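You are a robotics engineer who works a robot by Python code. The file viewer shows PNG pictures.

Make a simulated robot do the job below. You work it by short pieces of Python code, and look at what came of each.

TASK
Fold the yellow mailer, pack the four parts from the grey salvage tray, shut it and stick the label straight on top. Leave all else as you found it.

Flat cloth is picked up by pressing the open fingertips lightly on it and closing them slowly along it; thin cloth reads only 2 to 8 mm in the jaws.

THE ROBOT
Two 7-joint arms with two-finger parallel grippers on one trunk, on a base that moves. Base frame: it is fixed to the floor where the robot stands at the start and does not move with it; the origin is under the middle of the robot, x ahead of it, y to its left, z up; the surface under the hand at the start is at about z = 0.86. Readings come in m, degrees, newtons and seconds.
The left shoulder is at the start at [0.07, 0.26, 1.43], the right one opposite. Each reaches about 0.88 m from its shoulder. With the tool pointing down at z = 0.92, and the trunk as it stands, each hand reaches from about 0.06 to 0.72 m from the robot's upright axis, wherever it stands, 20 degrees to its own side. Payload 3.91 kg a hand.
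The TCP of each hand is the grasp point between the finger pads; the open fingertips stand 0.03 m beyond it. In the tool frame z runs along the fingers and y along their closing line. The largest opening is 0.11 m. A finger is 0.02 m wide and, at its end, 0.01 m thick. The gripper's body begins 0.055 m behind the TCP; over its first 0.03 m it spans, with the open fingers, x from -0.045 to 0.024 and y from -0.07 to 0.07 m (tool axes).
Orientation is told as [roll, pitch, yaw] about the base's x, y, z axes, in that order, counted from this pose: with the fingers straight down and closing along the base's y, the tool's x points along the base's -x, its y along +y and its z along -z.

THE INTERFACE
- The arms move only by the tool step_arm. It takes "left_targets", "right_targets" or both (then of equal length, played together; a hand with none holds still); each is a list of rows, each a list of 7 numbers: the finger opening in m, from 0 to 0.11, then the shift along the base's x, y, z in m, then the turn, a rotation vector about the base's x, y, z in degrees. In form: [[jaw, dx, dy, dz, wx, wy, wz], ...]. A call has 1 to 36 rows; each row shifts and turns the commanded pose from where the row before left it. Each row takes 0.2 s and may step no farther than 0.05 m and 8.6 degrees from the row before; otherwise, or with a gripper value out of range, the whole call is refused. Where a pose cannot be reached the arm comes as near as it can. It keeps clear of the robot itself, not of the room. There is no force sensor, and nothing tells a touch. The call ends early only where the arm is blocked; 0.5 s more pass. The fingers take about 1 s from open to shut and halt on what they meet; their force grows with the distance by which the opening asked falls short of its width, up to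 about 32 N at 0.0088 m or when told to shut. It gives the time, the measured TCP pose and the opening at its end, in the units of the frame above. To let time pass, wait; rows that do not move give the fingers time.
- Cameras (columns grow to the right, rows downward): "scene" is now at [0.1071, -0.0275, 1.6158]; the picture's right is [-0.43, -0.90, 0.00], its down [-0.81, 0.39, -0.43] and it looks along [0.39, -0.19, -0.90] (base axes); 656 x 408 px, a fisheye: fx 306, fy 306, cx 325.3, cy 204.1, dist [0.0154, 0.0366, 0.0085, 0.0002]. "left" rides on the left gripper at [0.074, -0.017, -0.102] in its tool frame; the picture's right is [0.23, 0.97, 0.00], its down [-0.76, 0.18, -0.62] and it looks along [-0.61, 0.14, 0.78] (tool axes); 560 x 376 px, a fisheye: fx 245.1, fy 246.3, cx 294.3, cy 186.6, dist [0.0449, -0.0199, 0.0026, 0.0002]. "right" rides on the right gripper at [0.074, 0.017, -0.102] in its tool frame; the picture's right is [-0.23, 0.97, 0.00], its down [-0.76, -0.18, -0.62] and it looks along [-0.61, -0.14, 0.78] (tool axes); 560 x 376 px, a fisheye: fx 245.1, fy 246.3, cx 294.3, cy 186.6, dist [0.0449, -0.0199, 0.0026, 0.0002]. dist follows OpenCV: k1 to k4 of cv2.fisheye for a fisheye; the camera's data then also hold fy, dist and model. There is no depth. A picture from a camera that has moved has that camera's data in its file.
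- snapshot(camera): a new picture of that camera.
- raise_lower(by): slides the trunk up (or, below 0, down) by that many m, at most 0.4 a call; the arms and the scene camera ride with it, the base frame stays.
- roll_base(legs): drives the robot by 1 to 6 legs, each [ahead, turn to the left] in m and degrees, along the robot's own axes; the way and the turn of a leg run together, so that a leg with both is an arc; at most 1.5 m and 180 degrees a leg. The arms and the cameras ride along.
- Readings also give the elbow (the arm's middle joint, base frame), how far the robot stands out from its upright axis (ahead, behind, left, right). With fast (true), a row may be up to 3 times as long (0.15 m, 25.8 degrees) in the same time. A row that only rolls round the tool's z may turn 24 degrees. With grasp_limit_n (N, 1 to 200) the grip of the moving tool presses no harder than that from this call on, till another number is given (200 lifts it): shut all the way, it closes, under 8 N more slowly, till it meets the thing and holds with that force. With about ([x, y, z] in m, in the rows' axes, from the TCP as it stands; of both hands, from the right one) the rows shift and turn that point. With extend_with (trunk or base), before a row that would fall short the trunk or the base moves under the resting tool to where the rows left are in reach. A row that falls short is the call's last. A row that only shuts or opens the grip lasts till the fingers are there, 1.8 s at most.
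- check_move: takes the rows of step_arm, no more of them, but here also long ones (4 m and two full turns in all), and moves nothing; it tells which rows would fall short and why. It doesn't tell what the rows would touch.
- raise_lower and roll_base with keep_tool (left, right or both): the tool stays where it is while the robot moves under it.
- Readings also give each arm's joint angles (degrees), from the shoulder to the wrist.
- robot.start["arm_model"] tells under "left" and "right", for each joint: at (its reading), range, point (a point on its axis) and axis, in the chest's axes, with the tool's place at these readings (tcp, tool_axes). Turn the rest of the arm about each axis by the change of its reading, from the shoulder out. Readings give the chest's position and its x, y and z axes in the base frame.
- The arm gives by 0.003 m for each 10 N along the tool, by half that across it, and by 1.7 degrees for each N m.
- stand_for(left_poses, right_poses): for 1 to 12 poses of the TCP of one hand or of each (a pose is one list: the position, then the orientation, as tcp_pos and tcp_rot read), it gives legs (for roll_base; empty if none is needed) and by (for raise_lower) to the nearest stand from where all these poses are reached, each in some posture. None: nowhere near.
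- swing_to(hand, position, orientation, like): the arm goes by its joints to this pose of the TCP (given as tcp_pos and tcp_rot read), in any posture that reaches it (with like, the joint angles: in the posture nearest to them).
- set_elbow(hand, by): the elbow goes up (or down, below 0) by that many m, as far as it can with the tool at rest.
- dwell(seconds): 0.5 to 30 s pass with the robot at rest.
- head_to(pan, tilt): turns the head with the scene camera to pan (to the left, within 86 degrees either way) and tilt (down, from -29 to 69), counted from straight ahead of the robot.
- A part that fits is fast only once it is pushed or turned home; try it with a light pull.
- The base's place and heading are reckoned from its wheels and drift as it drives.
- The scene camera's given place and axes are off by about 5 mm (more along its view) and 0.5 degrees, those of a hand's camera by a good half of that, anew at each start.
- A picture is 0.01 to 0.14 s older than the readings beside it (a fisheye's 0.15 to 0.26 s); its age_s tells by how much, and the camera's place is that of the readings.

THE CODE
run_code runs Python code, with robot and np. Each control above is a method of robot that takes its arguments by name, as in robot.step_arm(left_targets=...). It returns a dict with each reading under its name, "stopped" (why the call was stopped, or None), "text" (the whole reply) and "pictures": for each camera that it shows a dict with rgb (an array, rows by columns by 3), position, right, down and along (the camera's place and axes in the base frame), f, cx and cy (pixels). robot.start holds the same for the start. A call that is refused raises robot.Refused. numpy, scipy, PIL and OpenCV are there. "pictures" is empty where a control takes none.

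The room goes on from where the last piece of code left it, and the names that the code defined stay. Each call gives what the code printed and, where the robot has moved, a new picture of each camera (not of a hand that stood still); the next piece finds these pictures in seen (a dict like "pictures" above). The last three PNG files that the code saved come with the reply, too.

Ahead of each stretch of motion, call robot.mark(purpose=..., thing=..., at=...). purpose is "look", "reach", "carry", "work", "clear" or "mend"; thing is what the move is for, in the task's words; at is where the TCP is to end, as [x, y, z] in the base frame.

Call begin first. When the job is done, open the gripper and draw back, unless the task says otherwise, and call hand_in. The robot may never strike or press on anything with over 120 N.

Request:
begin()

```text
The code runs in /workdir/runs/start0.
t: 0.0
left_tcp_pos: [0.6335, 0.1225, 1.0474]
left_tcp_rot: [0.0, 0.1, 0.0]
left_gripper_width: 0.11
left_joint angles: [41.2, -9.1, -10.3, 66.2, 0.0, -108.2, 13.7]
left_elbow: [0.336, 0.1947, 1.1698]
right_tcp_pos: [0.4773, -0.271, 1.0539]
right_tcp_rot: [0.0, 0.1, -0.1]
right_gripper_width: 0.1099
right_joint angles: [77.1, 39.3, -92.8, 104.8, -81.8, -12.4, 154.8]
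right_elbow: [0.3756, -0.4749, 1.3604]
trunk travel left (down, up): [-0.94, 0.0]
robot x, y, heading: [0.0016, -0.0005, 0.3]
stands out: [0.68, 0.284, 0.325, 0.544]
chest position: [0.0006, 0.0002, 1.4301]
chest axes: [[1.0, 0.0, -0.0002], [0.0, 1.0, 0.0001], [0.0002, -0.0001, 1.0]]
head pan, tilt: [-25.7, 64.4]
at 0 s; pictures: scene, right, left
```

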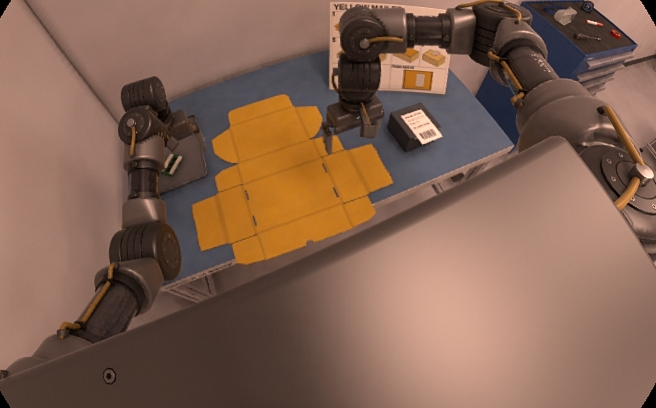

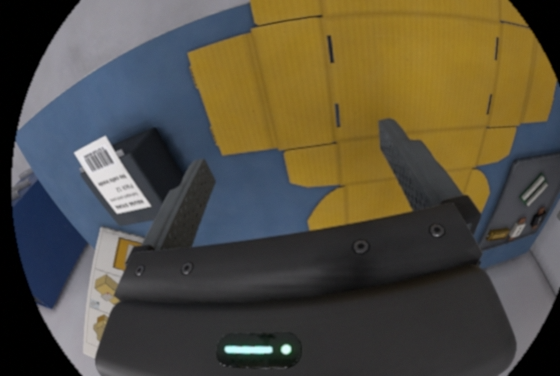

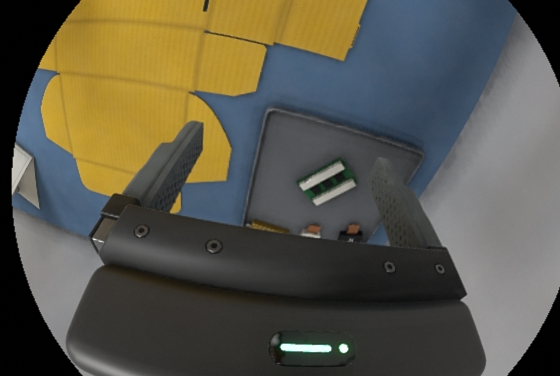

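```python
import numpy as np, cv2, json
from PIL import Image
print(robot.start.keys())
for k,v in robot.start.items():
    if k not in('pictures','text'): print(k, v)
for c,p in robot.start['pictures'].items():
    print(c,{k:v for k,v in p.items() if k!='rgb'})
def save(p,name,scale=2,crop=None):
    im=p['rgb'] if isinstance(p,dict) else p
    if crop: im=im[crop[1]:crop[3],crop[0]:crop[2]]
    im=cv2.resize(im,None,fx=scale,fy=scale,interpolation=cv2.INTER_CUBIC)
    Image.fromarray(im).save(name)
P0=robot.start['pictures']
save(P0['scene'],'a.png',4,(110,0,530,300))
save(P0['right'],'b.png',2.5)
save(P0['left'],'c.png',2.5)
```

```text
dict_keys(['stopped', 'text', 't', 'left_tcp_pos', 'left_tcp_rot', 'left_gripper_width', 'left_joint angles', 'left_elbow', 'right_tcp_pos', 'right_tcp_rot', 'right_gripper_width', 'right_joint angles', 'right_elbow', 'trunk travel left (down, up)', 'robot x, y, heading', 'stands out', 'chest position', 'chest axes', 'head pan, tilt', 'pictures', 'arm_model'])
stopped None
t 0.0
left_tcp_pos [0.6335, 0.1225, 1.0474]
left_tcp_rot [0.0, 0.1, 0.0]
left_gripper_width 0.11
left_joint angles [41.2, -9.1, -10.3, 66.2, 0.0, -108.2, 13.7]
left_elbow [0.336, 0.1947, 1.1698]
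right_tcp_pos [0.4773, -0.271, 1.0539]
right_tcp_rot [0.0, 0.1, -0.1]
right_gripper_width 0.1099
right_joint angles [77.1, 39.3, -92.8, 104.8, -81.8, -12.4, 154.8]
right_elbow [0.3756, -0.4749, 1.3604]
trunk travel left (down, up) [-0.94, 0.0]
robot x, y, heading [0.0016, -0.0005, 0.3]
stands out [0.68, 0.284, 0.325, 0.544]
chest position [0.0006, 0.0002, 1.4301]
chest axes [[1.0, 0.0, -0.0002], [0.0, 1.0, 0.0001], [0.0002, -0.0001, 1.0]]
head pan, tilt [-25.7, 64.4]
arm_model {'left': {'at': [41.18, -9.15, -10.28, 66.24, 0.0, -108.25, 13.71], 'range': [[-66.0, 170.0], [-23.0, 147.0], [-147.0, 147.0], [2.0, 144.0], [-84.0, 84.0], [-115.0, 115.0], [-172.0, 172.0]], 'point': [[0.0697, 0.188, 0.0001], [0.0697, 0.2603, 0.0001], [0.1435, 0.2423, -0.0843], [0.3382, 0.1947, -0.2603], [0.5617, 0.1401, -0.217], [0.6332, 0.1226, -0.1927], [0.6332, 0.1226, -0.2477]], 'axis': [[0.0, -1.0, 0.0001], [0.7525, 0.0001, 0.6586], [-0.6502, 0.1591, 0.7429], [-0.2373, -0.9714, 0.0004], [-0.3043, 0.0747, 0.9496], [-0.2372, -0.9715, 0.0004], [-0.0002, 0.0004, 1.0]], 'slides': [False, False, False, False, False, False, False], 'tcp': [0.6332, 0.1225, -0.3827], 'tool_axes': [[-1.0, 0.0003, -0.0002], [0.0003, 1.0, -0.0004], [0.0002, -0.0004, -1.0]]}, 'right': {'at': [77.05, 39.31, -92.82, 104.75, -81.83, -12.42, 154.81], 'range': [[-66.0, 170.0], [-23.0, 147.0], [-147.0, 147.0], [2.0, 144.0], [-84.0, 84.0], [-115.0, 115.0], [-172.0, 172.0]], 'point': [[0.0697, -0.1876, 0.0001], [0.0697, -0.26, 0.0001], [0.1553, -0.3319, -0.0195], [0.3738, -0.4757, -0.0713], [0.4926, -0.2778, -0.1103], [0.4775, -0.2707, -0.186], [0.4774, -0.2707, -0.241]], 'axis': [[0.0, -1.0, 0.0001], [-0.2238, -0.0001, -0.9746], [0.7541, -0.6336, -0.1731], [0.2539, 0.0382, 0.9665], [0.8834, -0.4159, -0.2157], [0.4259, 0.9048, -0.0005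], [-0.0007, -0.0002, -1.0]], 'slides': [False, False, False, False, False, False, False], 'tcp': [0.4773, -0.2707, -0.376], 'tool_axes': [[-1.0, 0.0003, 0.0007], [0.0003, 1.0, -0.0002], [-0.0007, -0.0002, -1.0]]}}
scene {'position': array([ 0.1071, -0.0275,  1.6158]), 'right': array([-0.4331, -0.9013,  0.    ]), 'down': array([-0.8129,  0.3906, -0.432 ]), 'along': array([ 0.3894, -0.1871, -0.9019]), 'f': 306.0, 'cx': 325.3, 'cy': 204.1, 'fy': 306.0, 'dist': array([0.0154, 0.0366, 0.0085, 0.0002]), 'model': 'fisheye', 'age_s': 0.219}
right {'position': array([ 0.4048, -0.2538,  1.1562]), 'right': array([0.2284, 0.9736, 0.001 ]), 'down': array([ 0.7624, -0.1794,  0.6216]), 'along': array([ 0.6054, -0.1413, -0.7833]), 'f': 245.1, 'cx': 294.3, 'cy': 186.6, 'fy': 246.3, 'dist': array([ 0.0449, -0.0199,  0.0026,  0.0002]), 'model': 'fisheye', 'age_s': 0.225}
left {'position': array([0.5603, 0.1062, 1.15  ]), 'right': array([-2.254e-01,  9.743e-01,  7.000e-04]), 'down': array([0.7626, 0.1759, 0.6225]), 'along': array([ 0.6064,  0.1409, -0.7826]), 'f': 245.1, 'cx': 294.3, 'cy': 186.6, 'fy': 246.3, 'dist': array([ 0.0449, -0.0199,  0.0026,  0.0002]), 'model': 'fisheye', 'age_s': 0.204}
at 0 s; pictures: a.png, b.png, c.png
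```

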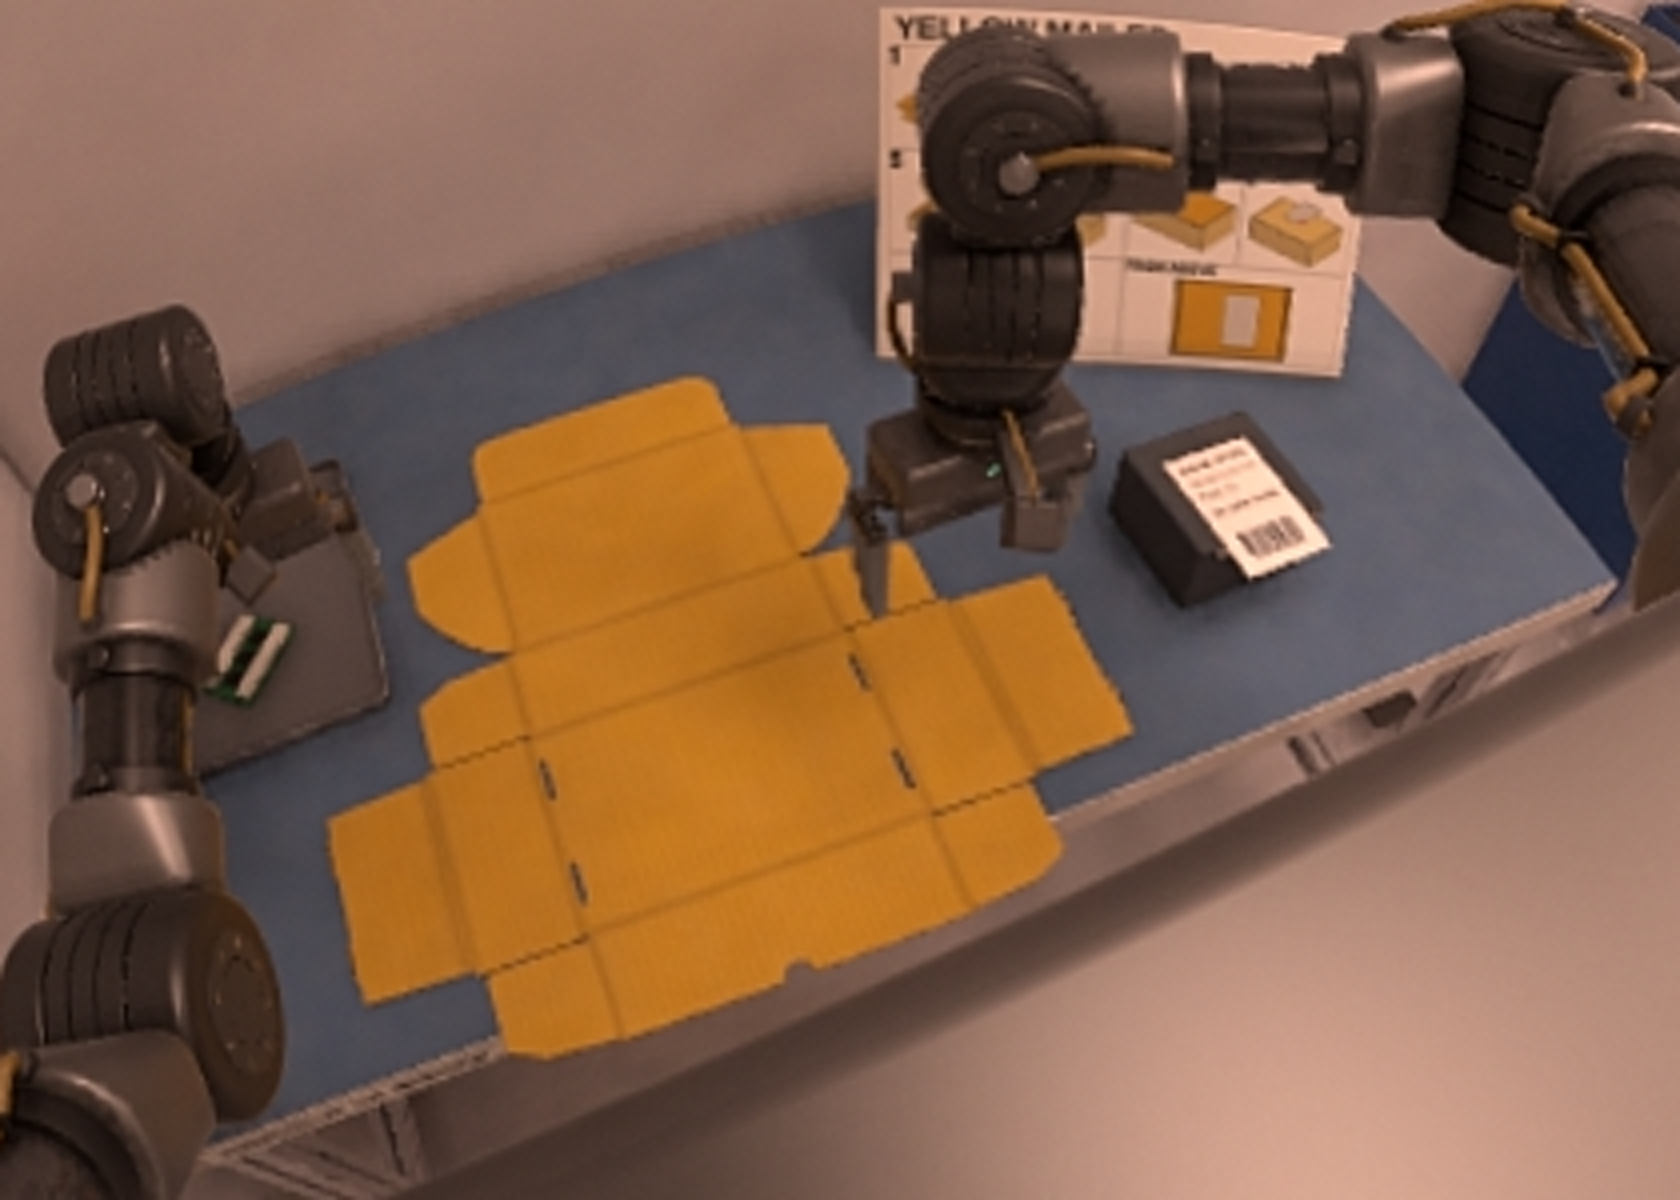

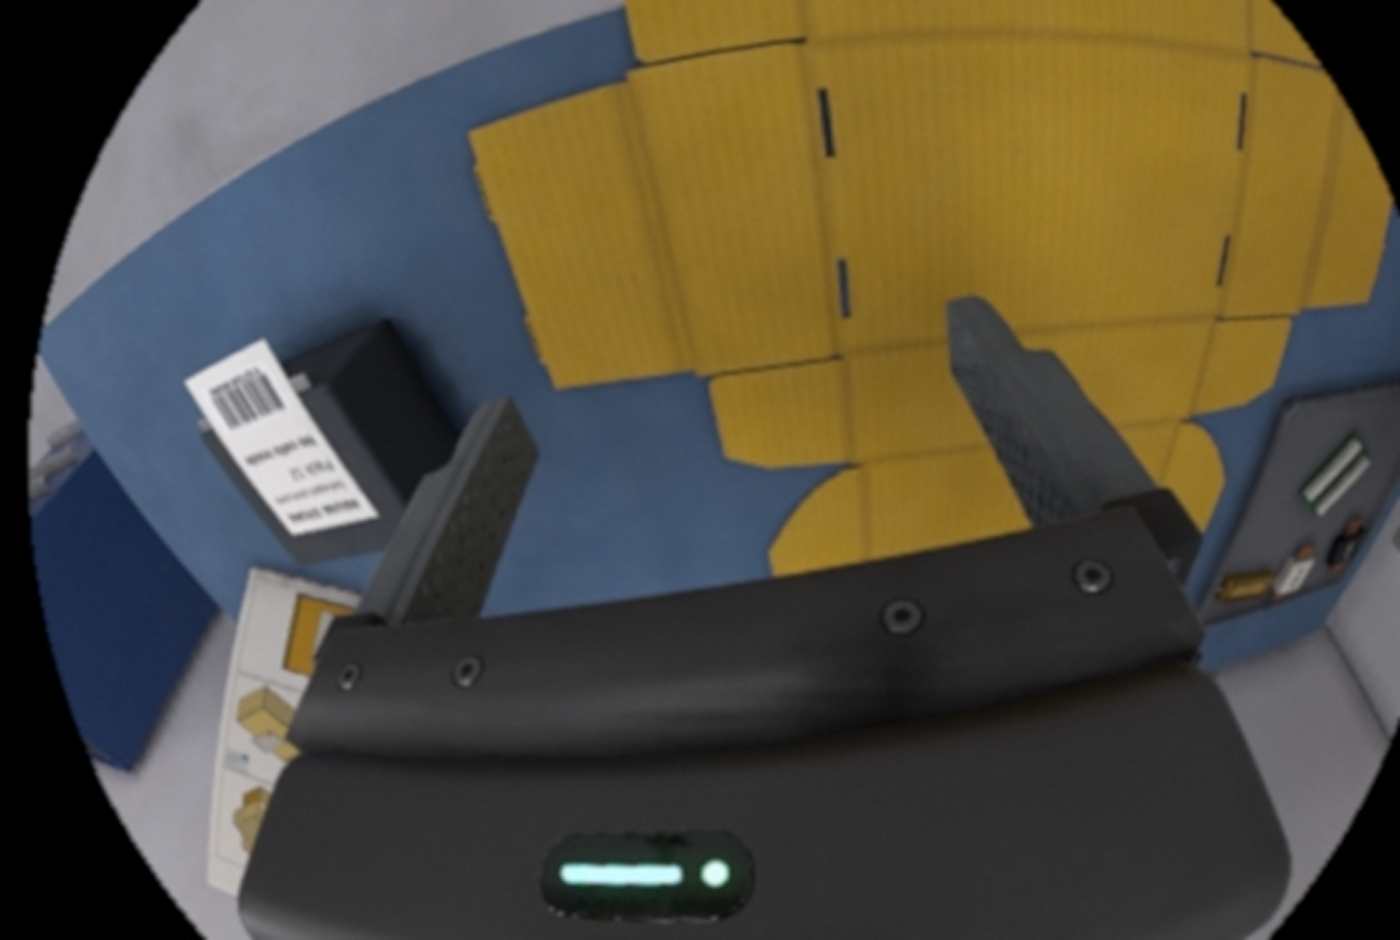

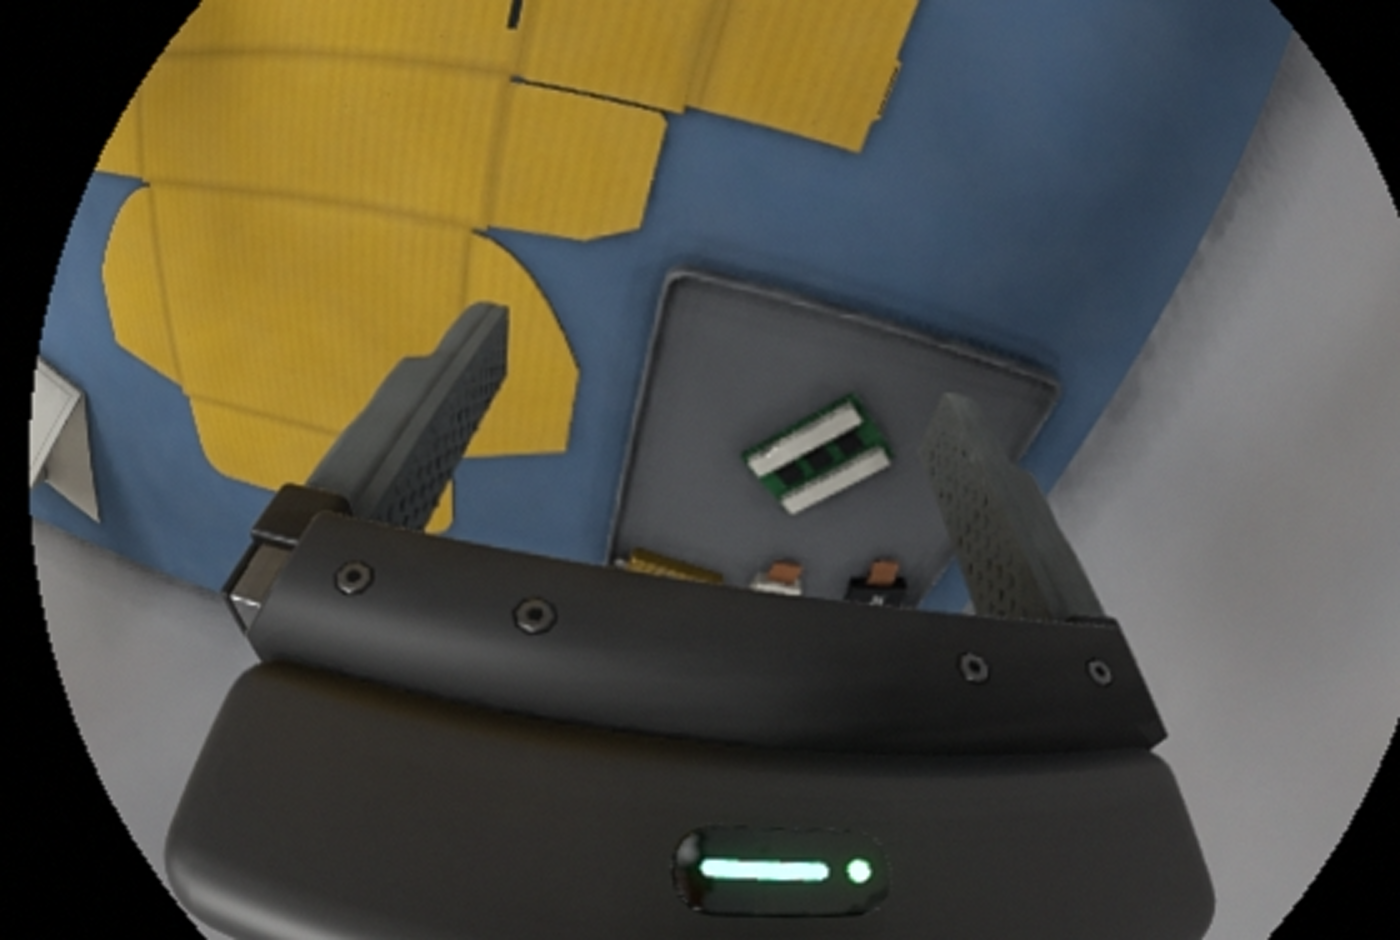

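```python
from scipy.spatial.transform import Rotation as Rot
from PIL import ImageDraw
def cam_R(p): return np.array([p['right'],p['down'],p['along']])
def proj(p,X):
    X=np.asarray(X,float); sh=X.shape[:-1]
    c=(X.reshape(-1,3)-p['position'])@cam_R(p).T
    r=np.hypot(c[:,0],c[:,1]); th=np.arctan2(r,c[:,2]); k=p['dist']
    td=th*(1+k[0]*th**2+k[1]*th**4+k[2]*th**6+k[3]*th**8)
    s=td/np.maximum(r,1e-9)
    uv=np.stack([p['cx']+p['f']*c[:,0]*s,p['cy']+p['fy']*c[:,1]*s],-1)
    uv[th>1.6]=-1000
    return uv.reshape(sh+(2,))
def ray(p,uv):
    x=(uv[0]-p['cx'])/p['f']; y=(uv[1]-p['cy'])/p['fy']; td=np.hypot(x,y); k=p['dist']; th=td
    for i in range(20):
        f=th*(1+k[0]*th**2+k[1]*th**4+k[2]*th**6+k[3]*th**8)-td
        th-=f/(1+3*k[0]*th**2+5*k[1]*th**4+7*k[2]*th**6+9*k[3]*th**8)
    d=np.array([x/td*np.sin(th),y/td*np.sin(th),np.cos(th)]) if td>1e-9 else np.array([0,0,1.])
    d=cam_R(p).T@d
    return d/np.linalg.norm(d)
def onz(p,uv,z):
    d=ray(p,uv); return p['position']+d*(z-p['position'][2])/d[2]
def tri(obs):
    A=np.zeros((3,3));b=np.zeros(3)
    for p,uv in obs:
        d=ray(p,uv);M=np.eye(3)-np.outer(d,d);A+=M;b+=M@p['position']
    X=np.linalg.solve(A,b)
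    return X,[np.round(proj(p,X)-uv,1) for p,uv in obs]
def ortho(p,name,z=0.86,xr=(0.25,0.9),yr=(-0.65,0.35),res=0.0007,grid=0.05):
    xs=np.arange(xr[1],xr[0],-res); ys=np.arange(yr[1],yr[0],-res)
    X,Y=np.meshgrid(xs,ys,indexing='ij')
    uv=proj(p,np.stack([X,Y,np.full_like(X,z)],-1)).astype(np.float32)
    im=cv2.remap(p['rgb'],uv[...,0],uv[...,1],cv2.INTER_CUBIC)
    I=Image.fromarray(im);d=ImageDraw.Draw(I,'RGBA')
    if grid:
        for x in np.arange(np.ceil(xr[0]/grid)*grid,xr[1],grid):
            r=(xr[1]-x)/res; d.line([(0,r),(im.shape[1],r)],fill=(255,255,255,70)); d.text((2,r),'%.2f'%x,fill=(0,255,255,255))
        for y in np.arange(np.ceil(yr[0]/grid)*grid,yr[1],grid):
            c=(yr[1]-y)/res; d.line([(c,0),(c,im.shape[0])],fill=(255,255,255,70)); d.text((c,2),'%.2f'%y,fill=(0,255,255,255))
    if name: I.save(name)
    return im
ortho(P0['scene'],'a.png');ortho(P0['right'],'b.png');ortho(P0['left'],'c.png');
```

```text
at 0 s; pictures: a.png, b.png, c.png
```

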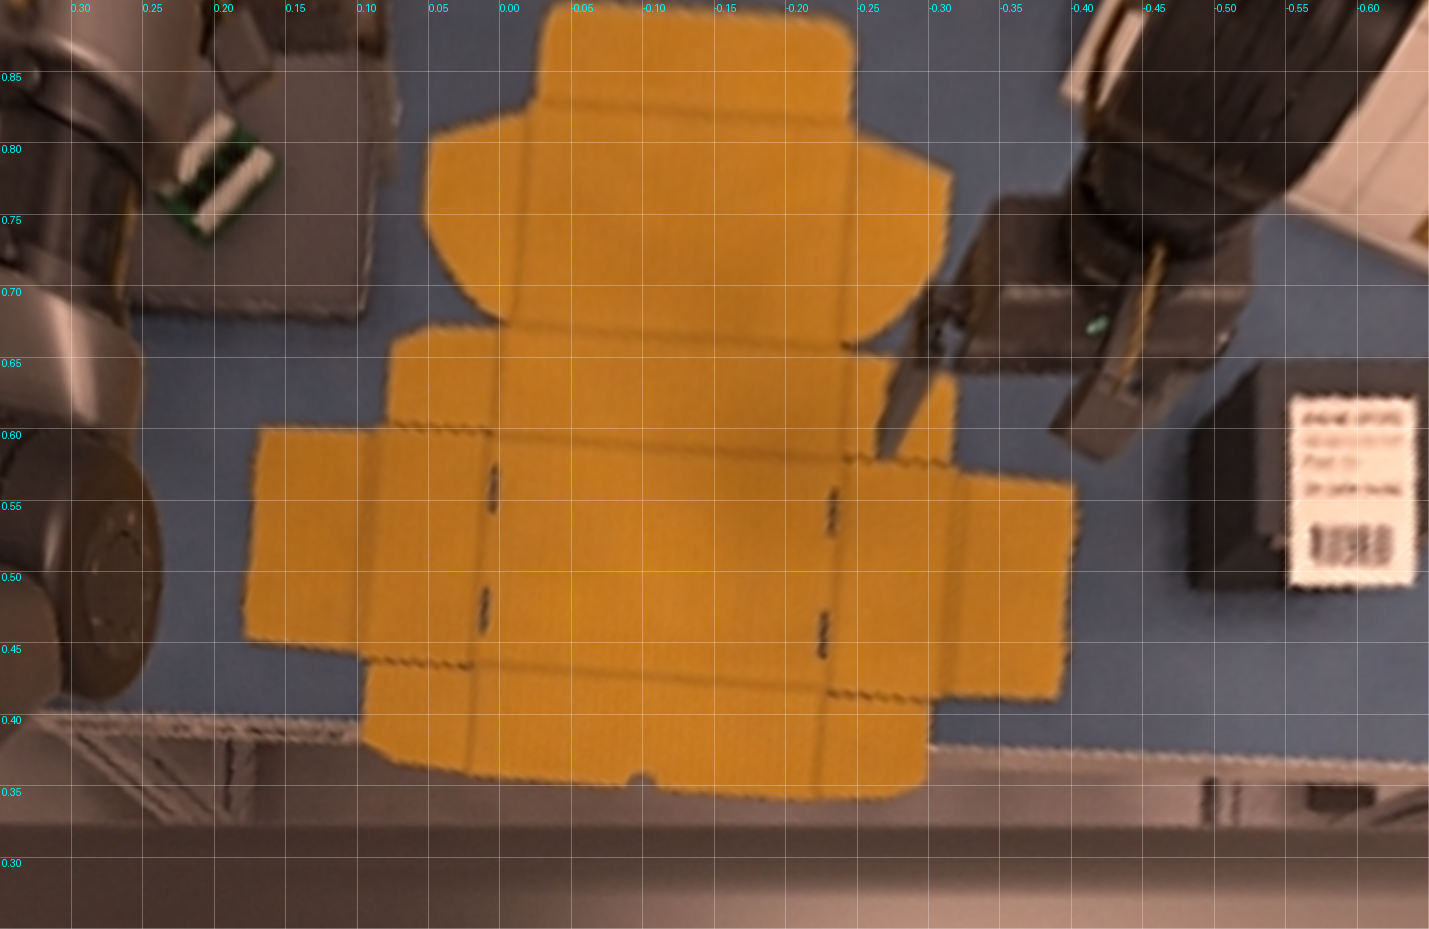

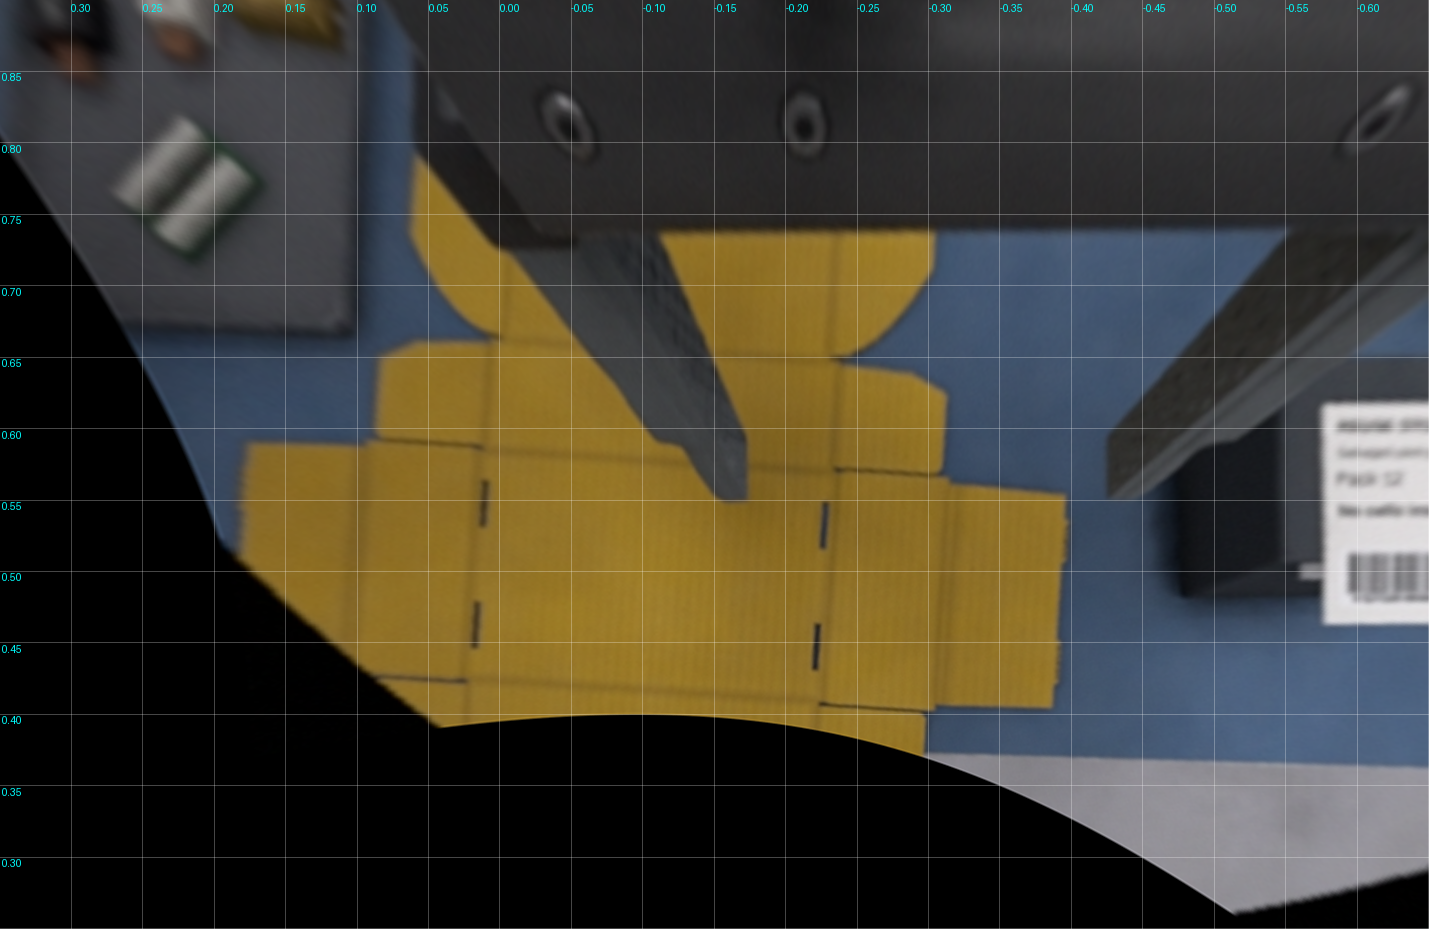

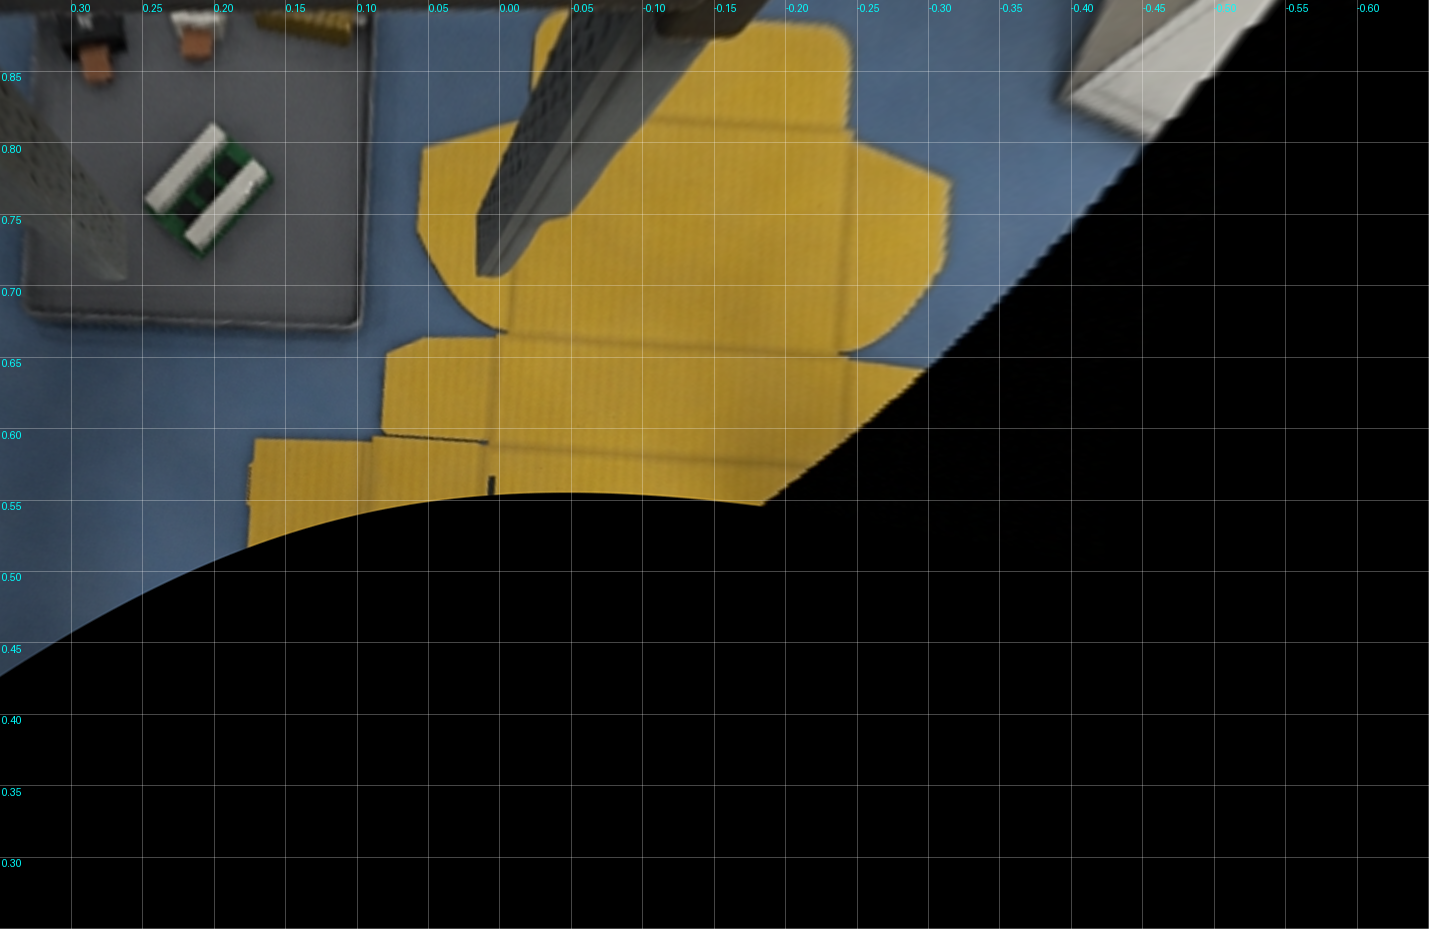

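```python
save(P0['right'],'a.png',7,(170,0,370,170))
save(P0['right'],'b.png',9,(350,100,500,230))
save(P0['left'],'c.png',9,(80,100,240,250))
print([m for m in dir(robot) if not m.startswith('_')])
print(robot.start['text'])
```

```text
['Refused', 'start']
t: 0.0
left_tcp_pos: [0.6335, 0.1225, 1.0474]
left_tcp_rot: [0.0, 0.1, 0.0]
left_gripper_width: 0.11
left_joint angles: [41.2, -9.1, -10.3, 66.2, 0.0, -108.2, 13.7]
left_elbow: [0.336, 0.1947, 1.1698]
right_tcp_pos: [0.4773, -0.271, 1.0539]
right_tcp_rot: [0.0, 0.1, -0.1]
right_gripper_width: 0.1099
right_joint angles: [77.1, 39.3, -92.8, 104.8, -81.8, -12.4, 154.8]
right_elbow: [0.3756, -0.4749, 1.3604]
trunk travel left (down, up): [-0.94, 0.0]
robot x, y, heading: [0.0016, -0.0005, 0.3]
stands out: [0.68, 0.284, 0.325, 0.544]
chest position: [0.0006, 0.0002, 1.4301]
chest axes: [[1.0, 0.0, -0.0002], [0.0, 1.0, 0.0001], [0.0002, -0.0001, 1.0]]
head pan, tilt: [-25.7, 64.4]
at 0 s; pictures: a.png, b.png, c.png
```

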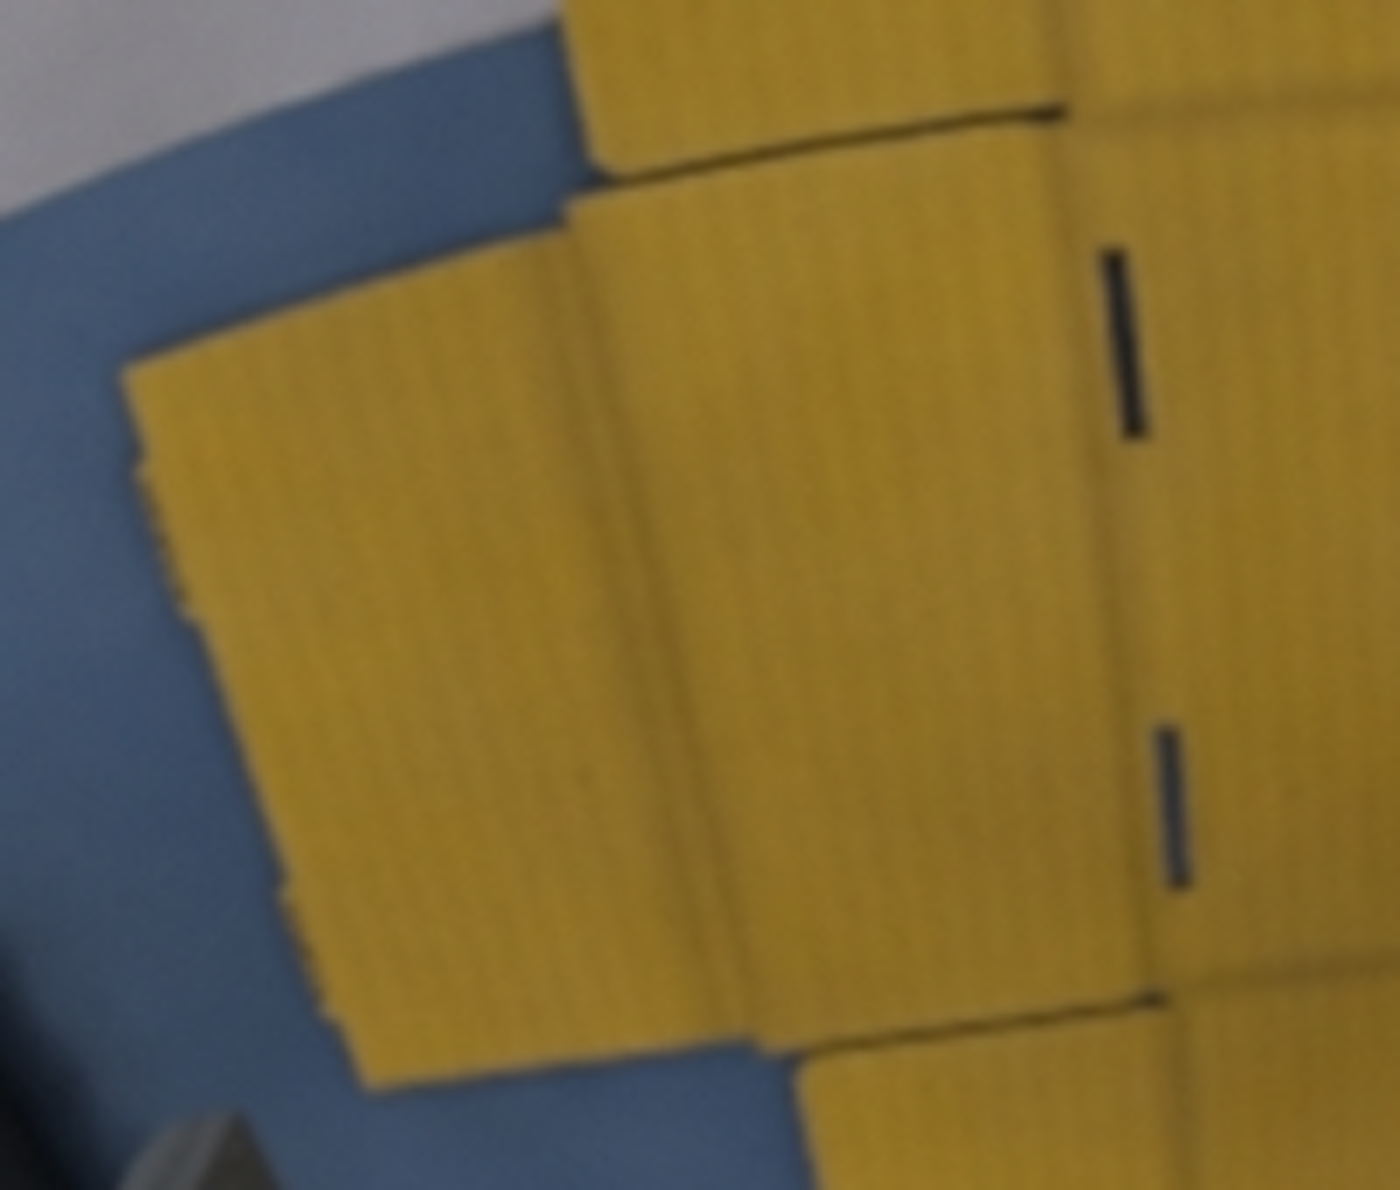

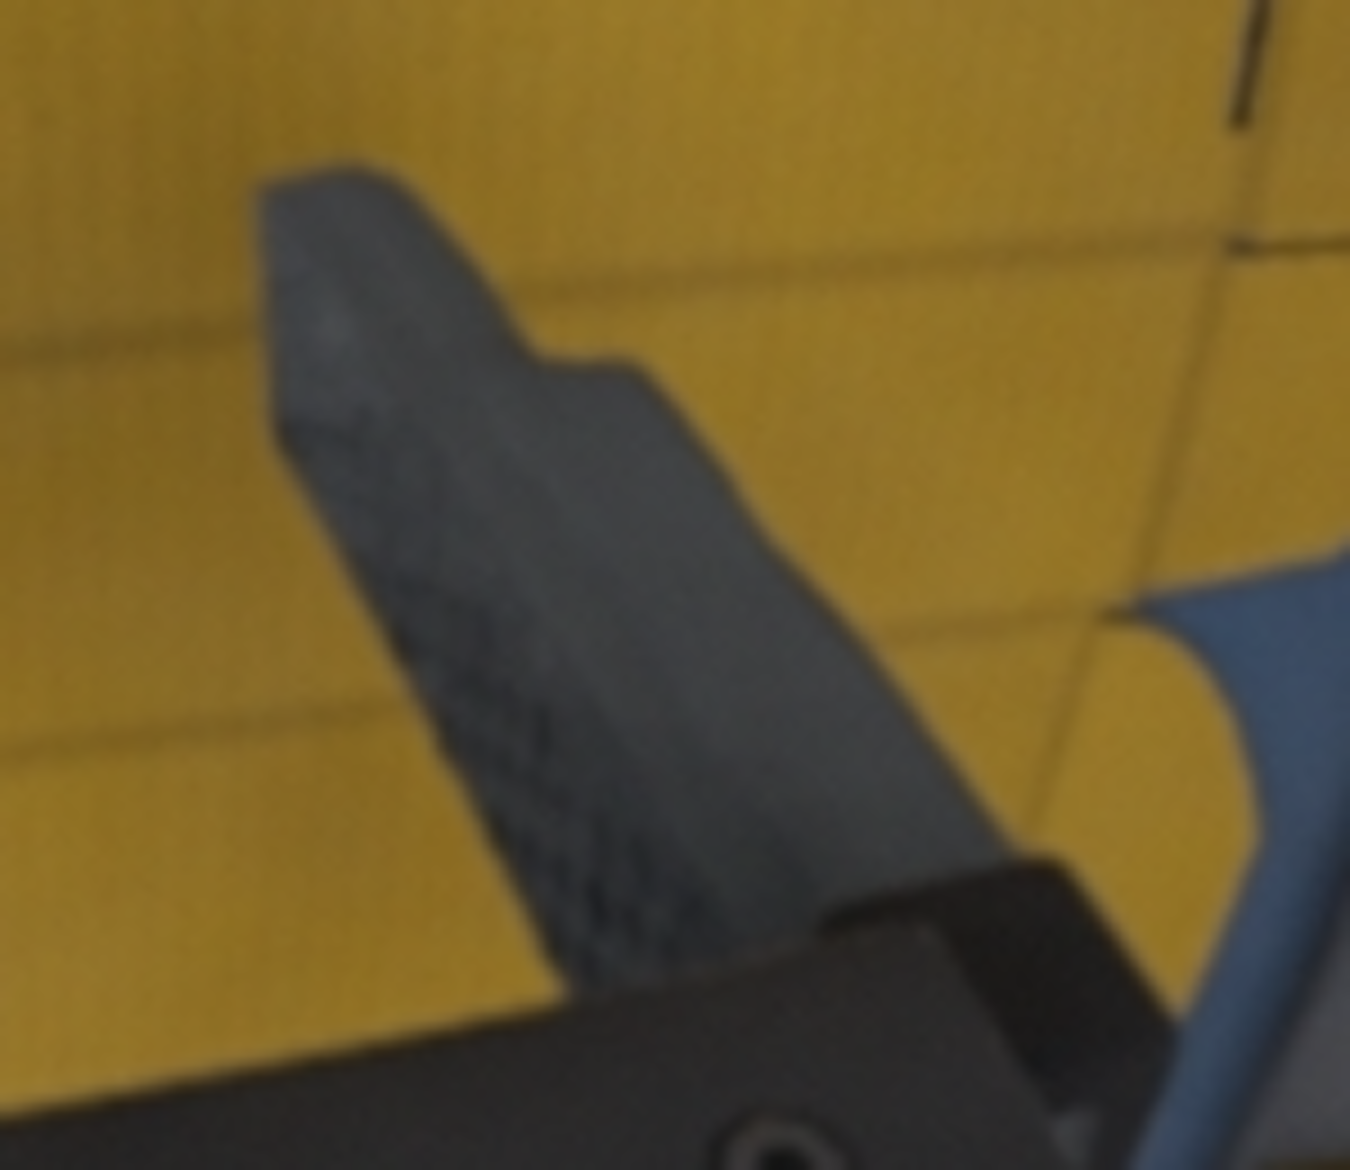

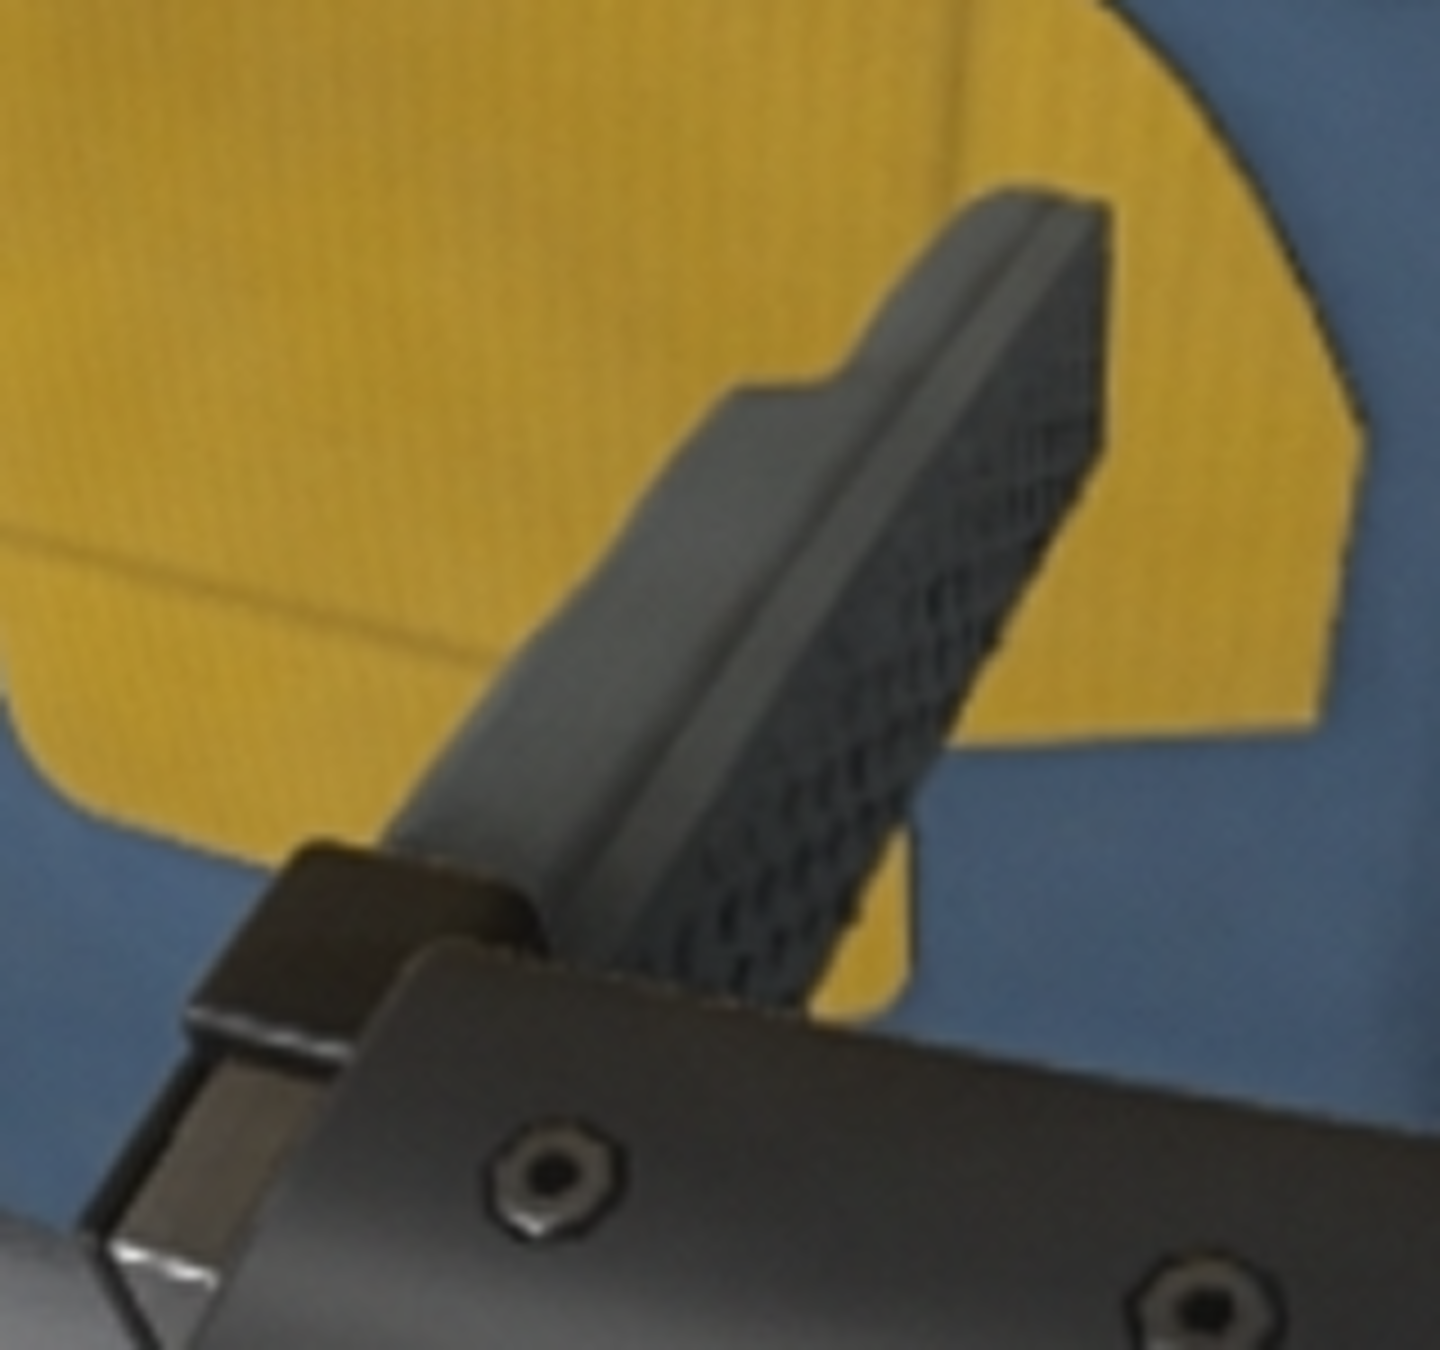

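```python
R0=np.diag([-1.,1,-1])
def rpy2R(rpy): return Rot.from_euler('xyz',rpy,degrees=True).as_matrix()@R0
def R2rpy(R): return Rot.from_matrix(R@R0).as_euler('xyz',degrees=True)
S=robot.start
def tool_pt(p,tcp,R,uv,ax,val):
    o=R.T@(p['position']-tcp); d=R.T@ray(p,uv); return o+d*(val-o[ax])/d[ax]
tl=np.array(S['left_tcp_pos']);Rl=rpy2R(S['left_tcp_rot'])
for q in [(1110,205),(1050,192),(985,198),(835,380),(738,388),(590,570),(510,665),(385,838),(650,960),(320,840),(190,1020),(80,1235),(420,950)]:
    uv=(80+(q[0]+.5)/9-.5,100+(q[1]+.5)/9-.5)
    print(q,np.round(tool_pt(P0['left'],tl,Rl,uv,0,0.01),4))
for q in [(1110,205),(1105,450),(810,1010)]:
    uv=(80+(q[0]+.5)/9-.5,100+(q[1]+.5)/9-.5)
    print(q,np.round(tool_pt(P0['left'],tl,Rl,uv,1,-0.055),4))
ortho(P0['right'],'a.png',z=0.862,xr=(0.36,0.75),yr=(-0.42,0.02),res=0.0003,grid=0.02)
ortho(P0['left'],'b.png',z=0.862,xr=(0.54,0.92),yr=(-0.26,0.2),res=0.0003,grid=0.02);
```

```text
(1110, 205) [ 0.01   -0.0548  0.0222]
(1050, 192) [ 0.01   -0.059   0.0226]
(985, 198) [ 0.01   -0.0627  0.0204]
(835, 380) [ 0.01   -0.0626 -0.0033]
(738, 388) [ 0.01   -0.0675 -0.0057]
(590, 570) [ 0.01   -0.0673 -0.0233]
(510, 665) [ 0.01   -0.0676 -0.0311]
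(385, 838) [ 0.01   -0.0674 -0.0431]
(650, 960) [ 0.01   -0.053  -0.0464]
(320, 840) [ 0.01   -0.0703 -0.0441]
(190, 1020) [ 0.01   -0.0703 -0.0548]
(80, 1235) [ 0.01   -0.069  -0.0655]
(420, 950) [ 0.01   -0.0626 -0.0486]
(1110, 205) [ 0.0097 -0.055   0.0228]
(1105, 450) [-0.009  -0.055   0.0233]
(810, 1010) [-0.0102 -0.055  -0.0296]
at 0 s; pictures: a.png, b.png
```

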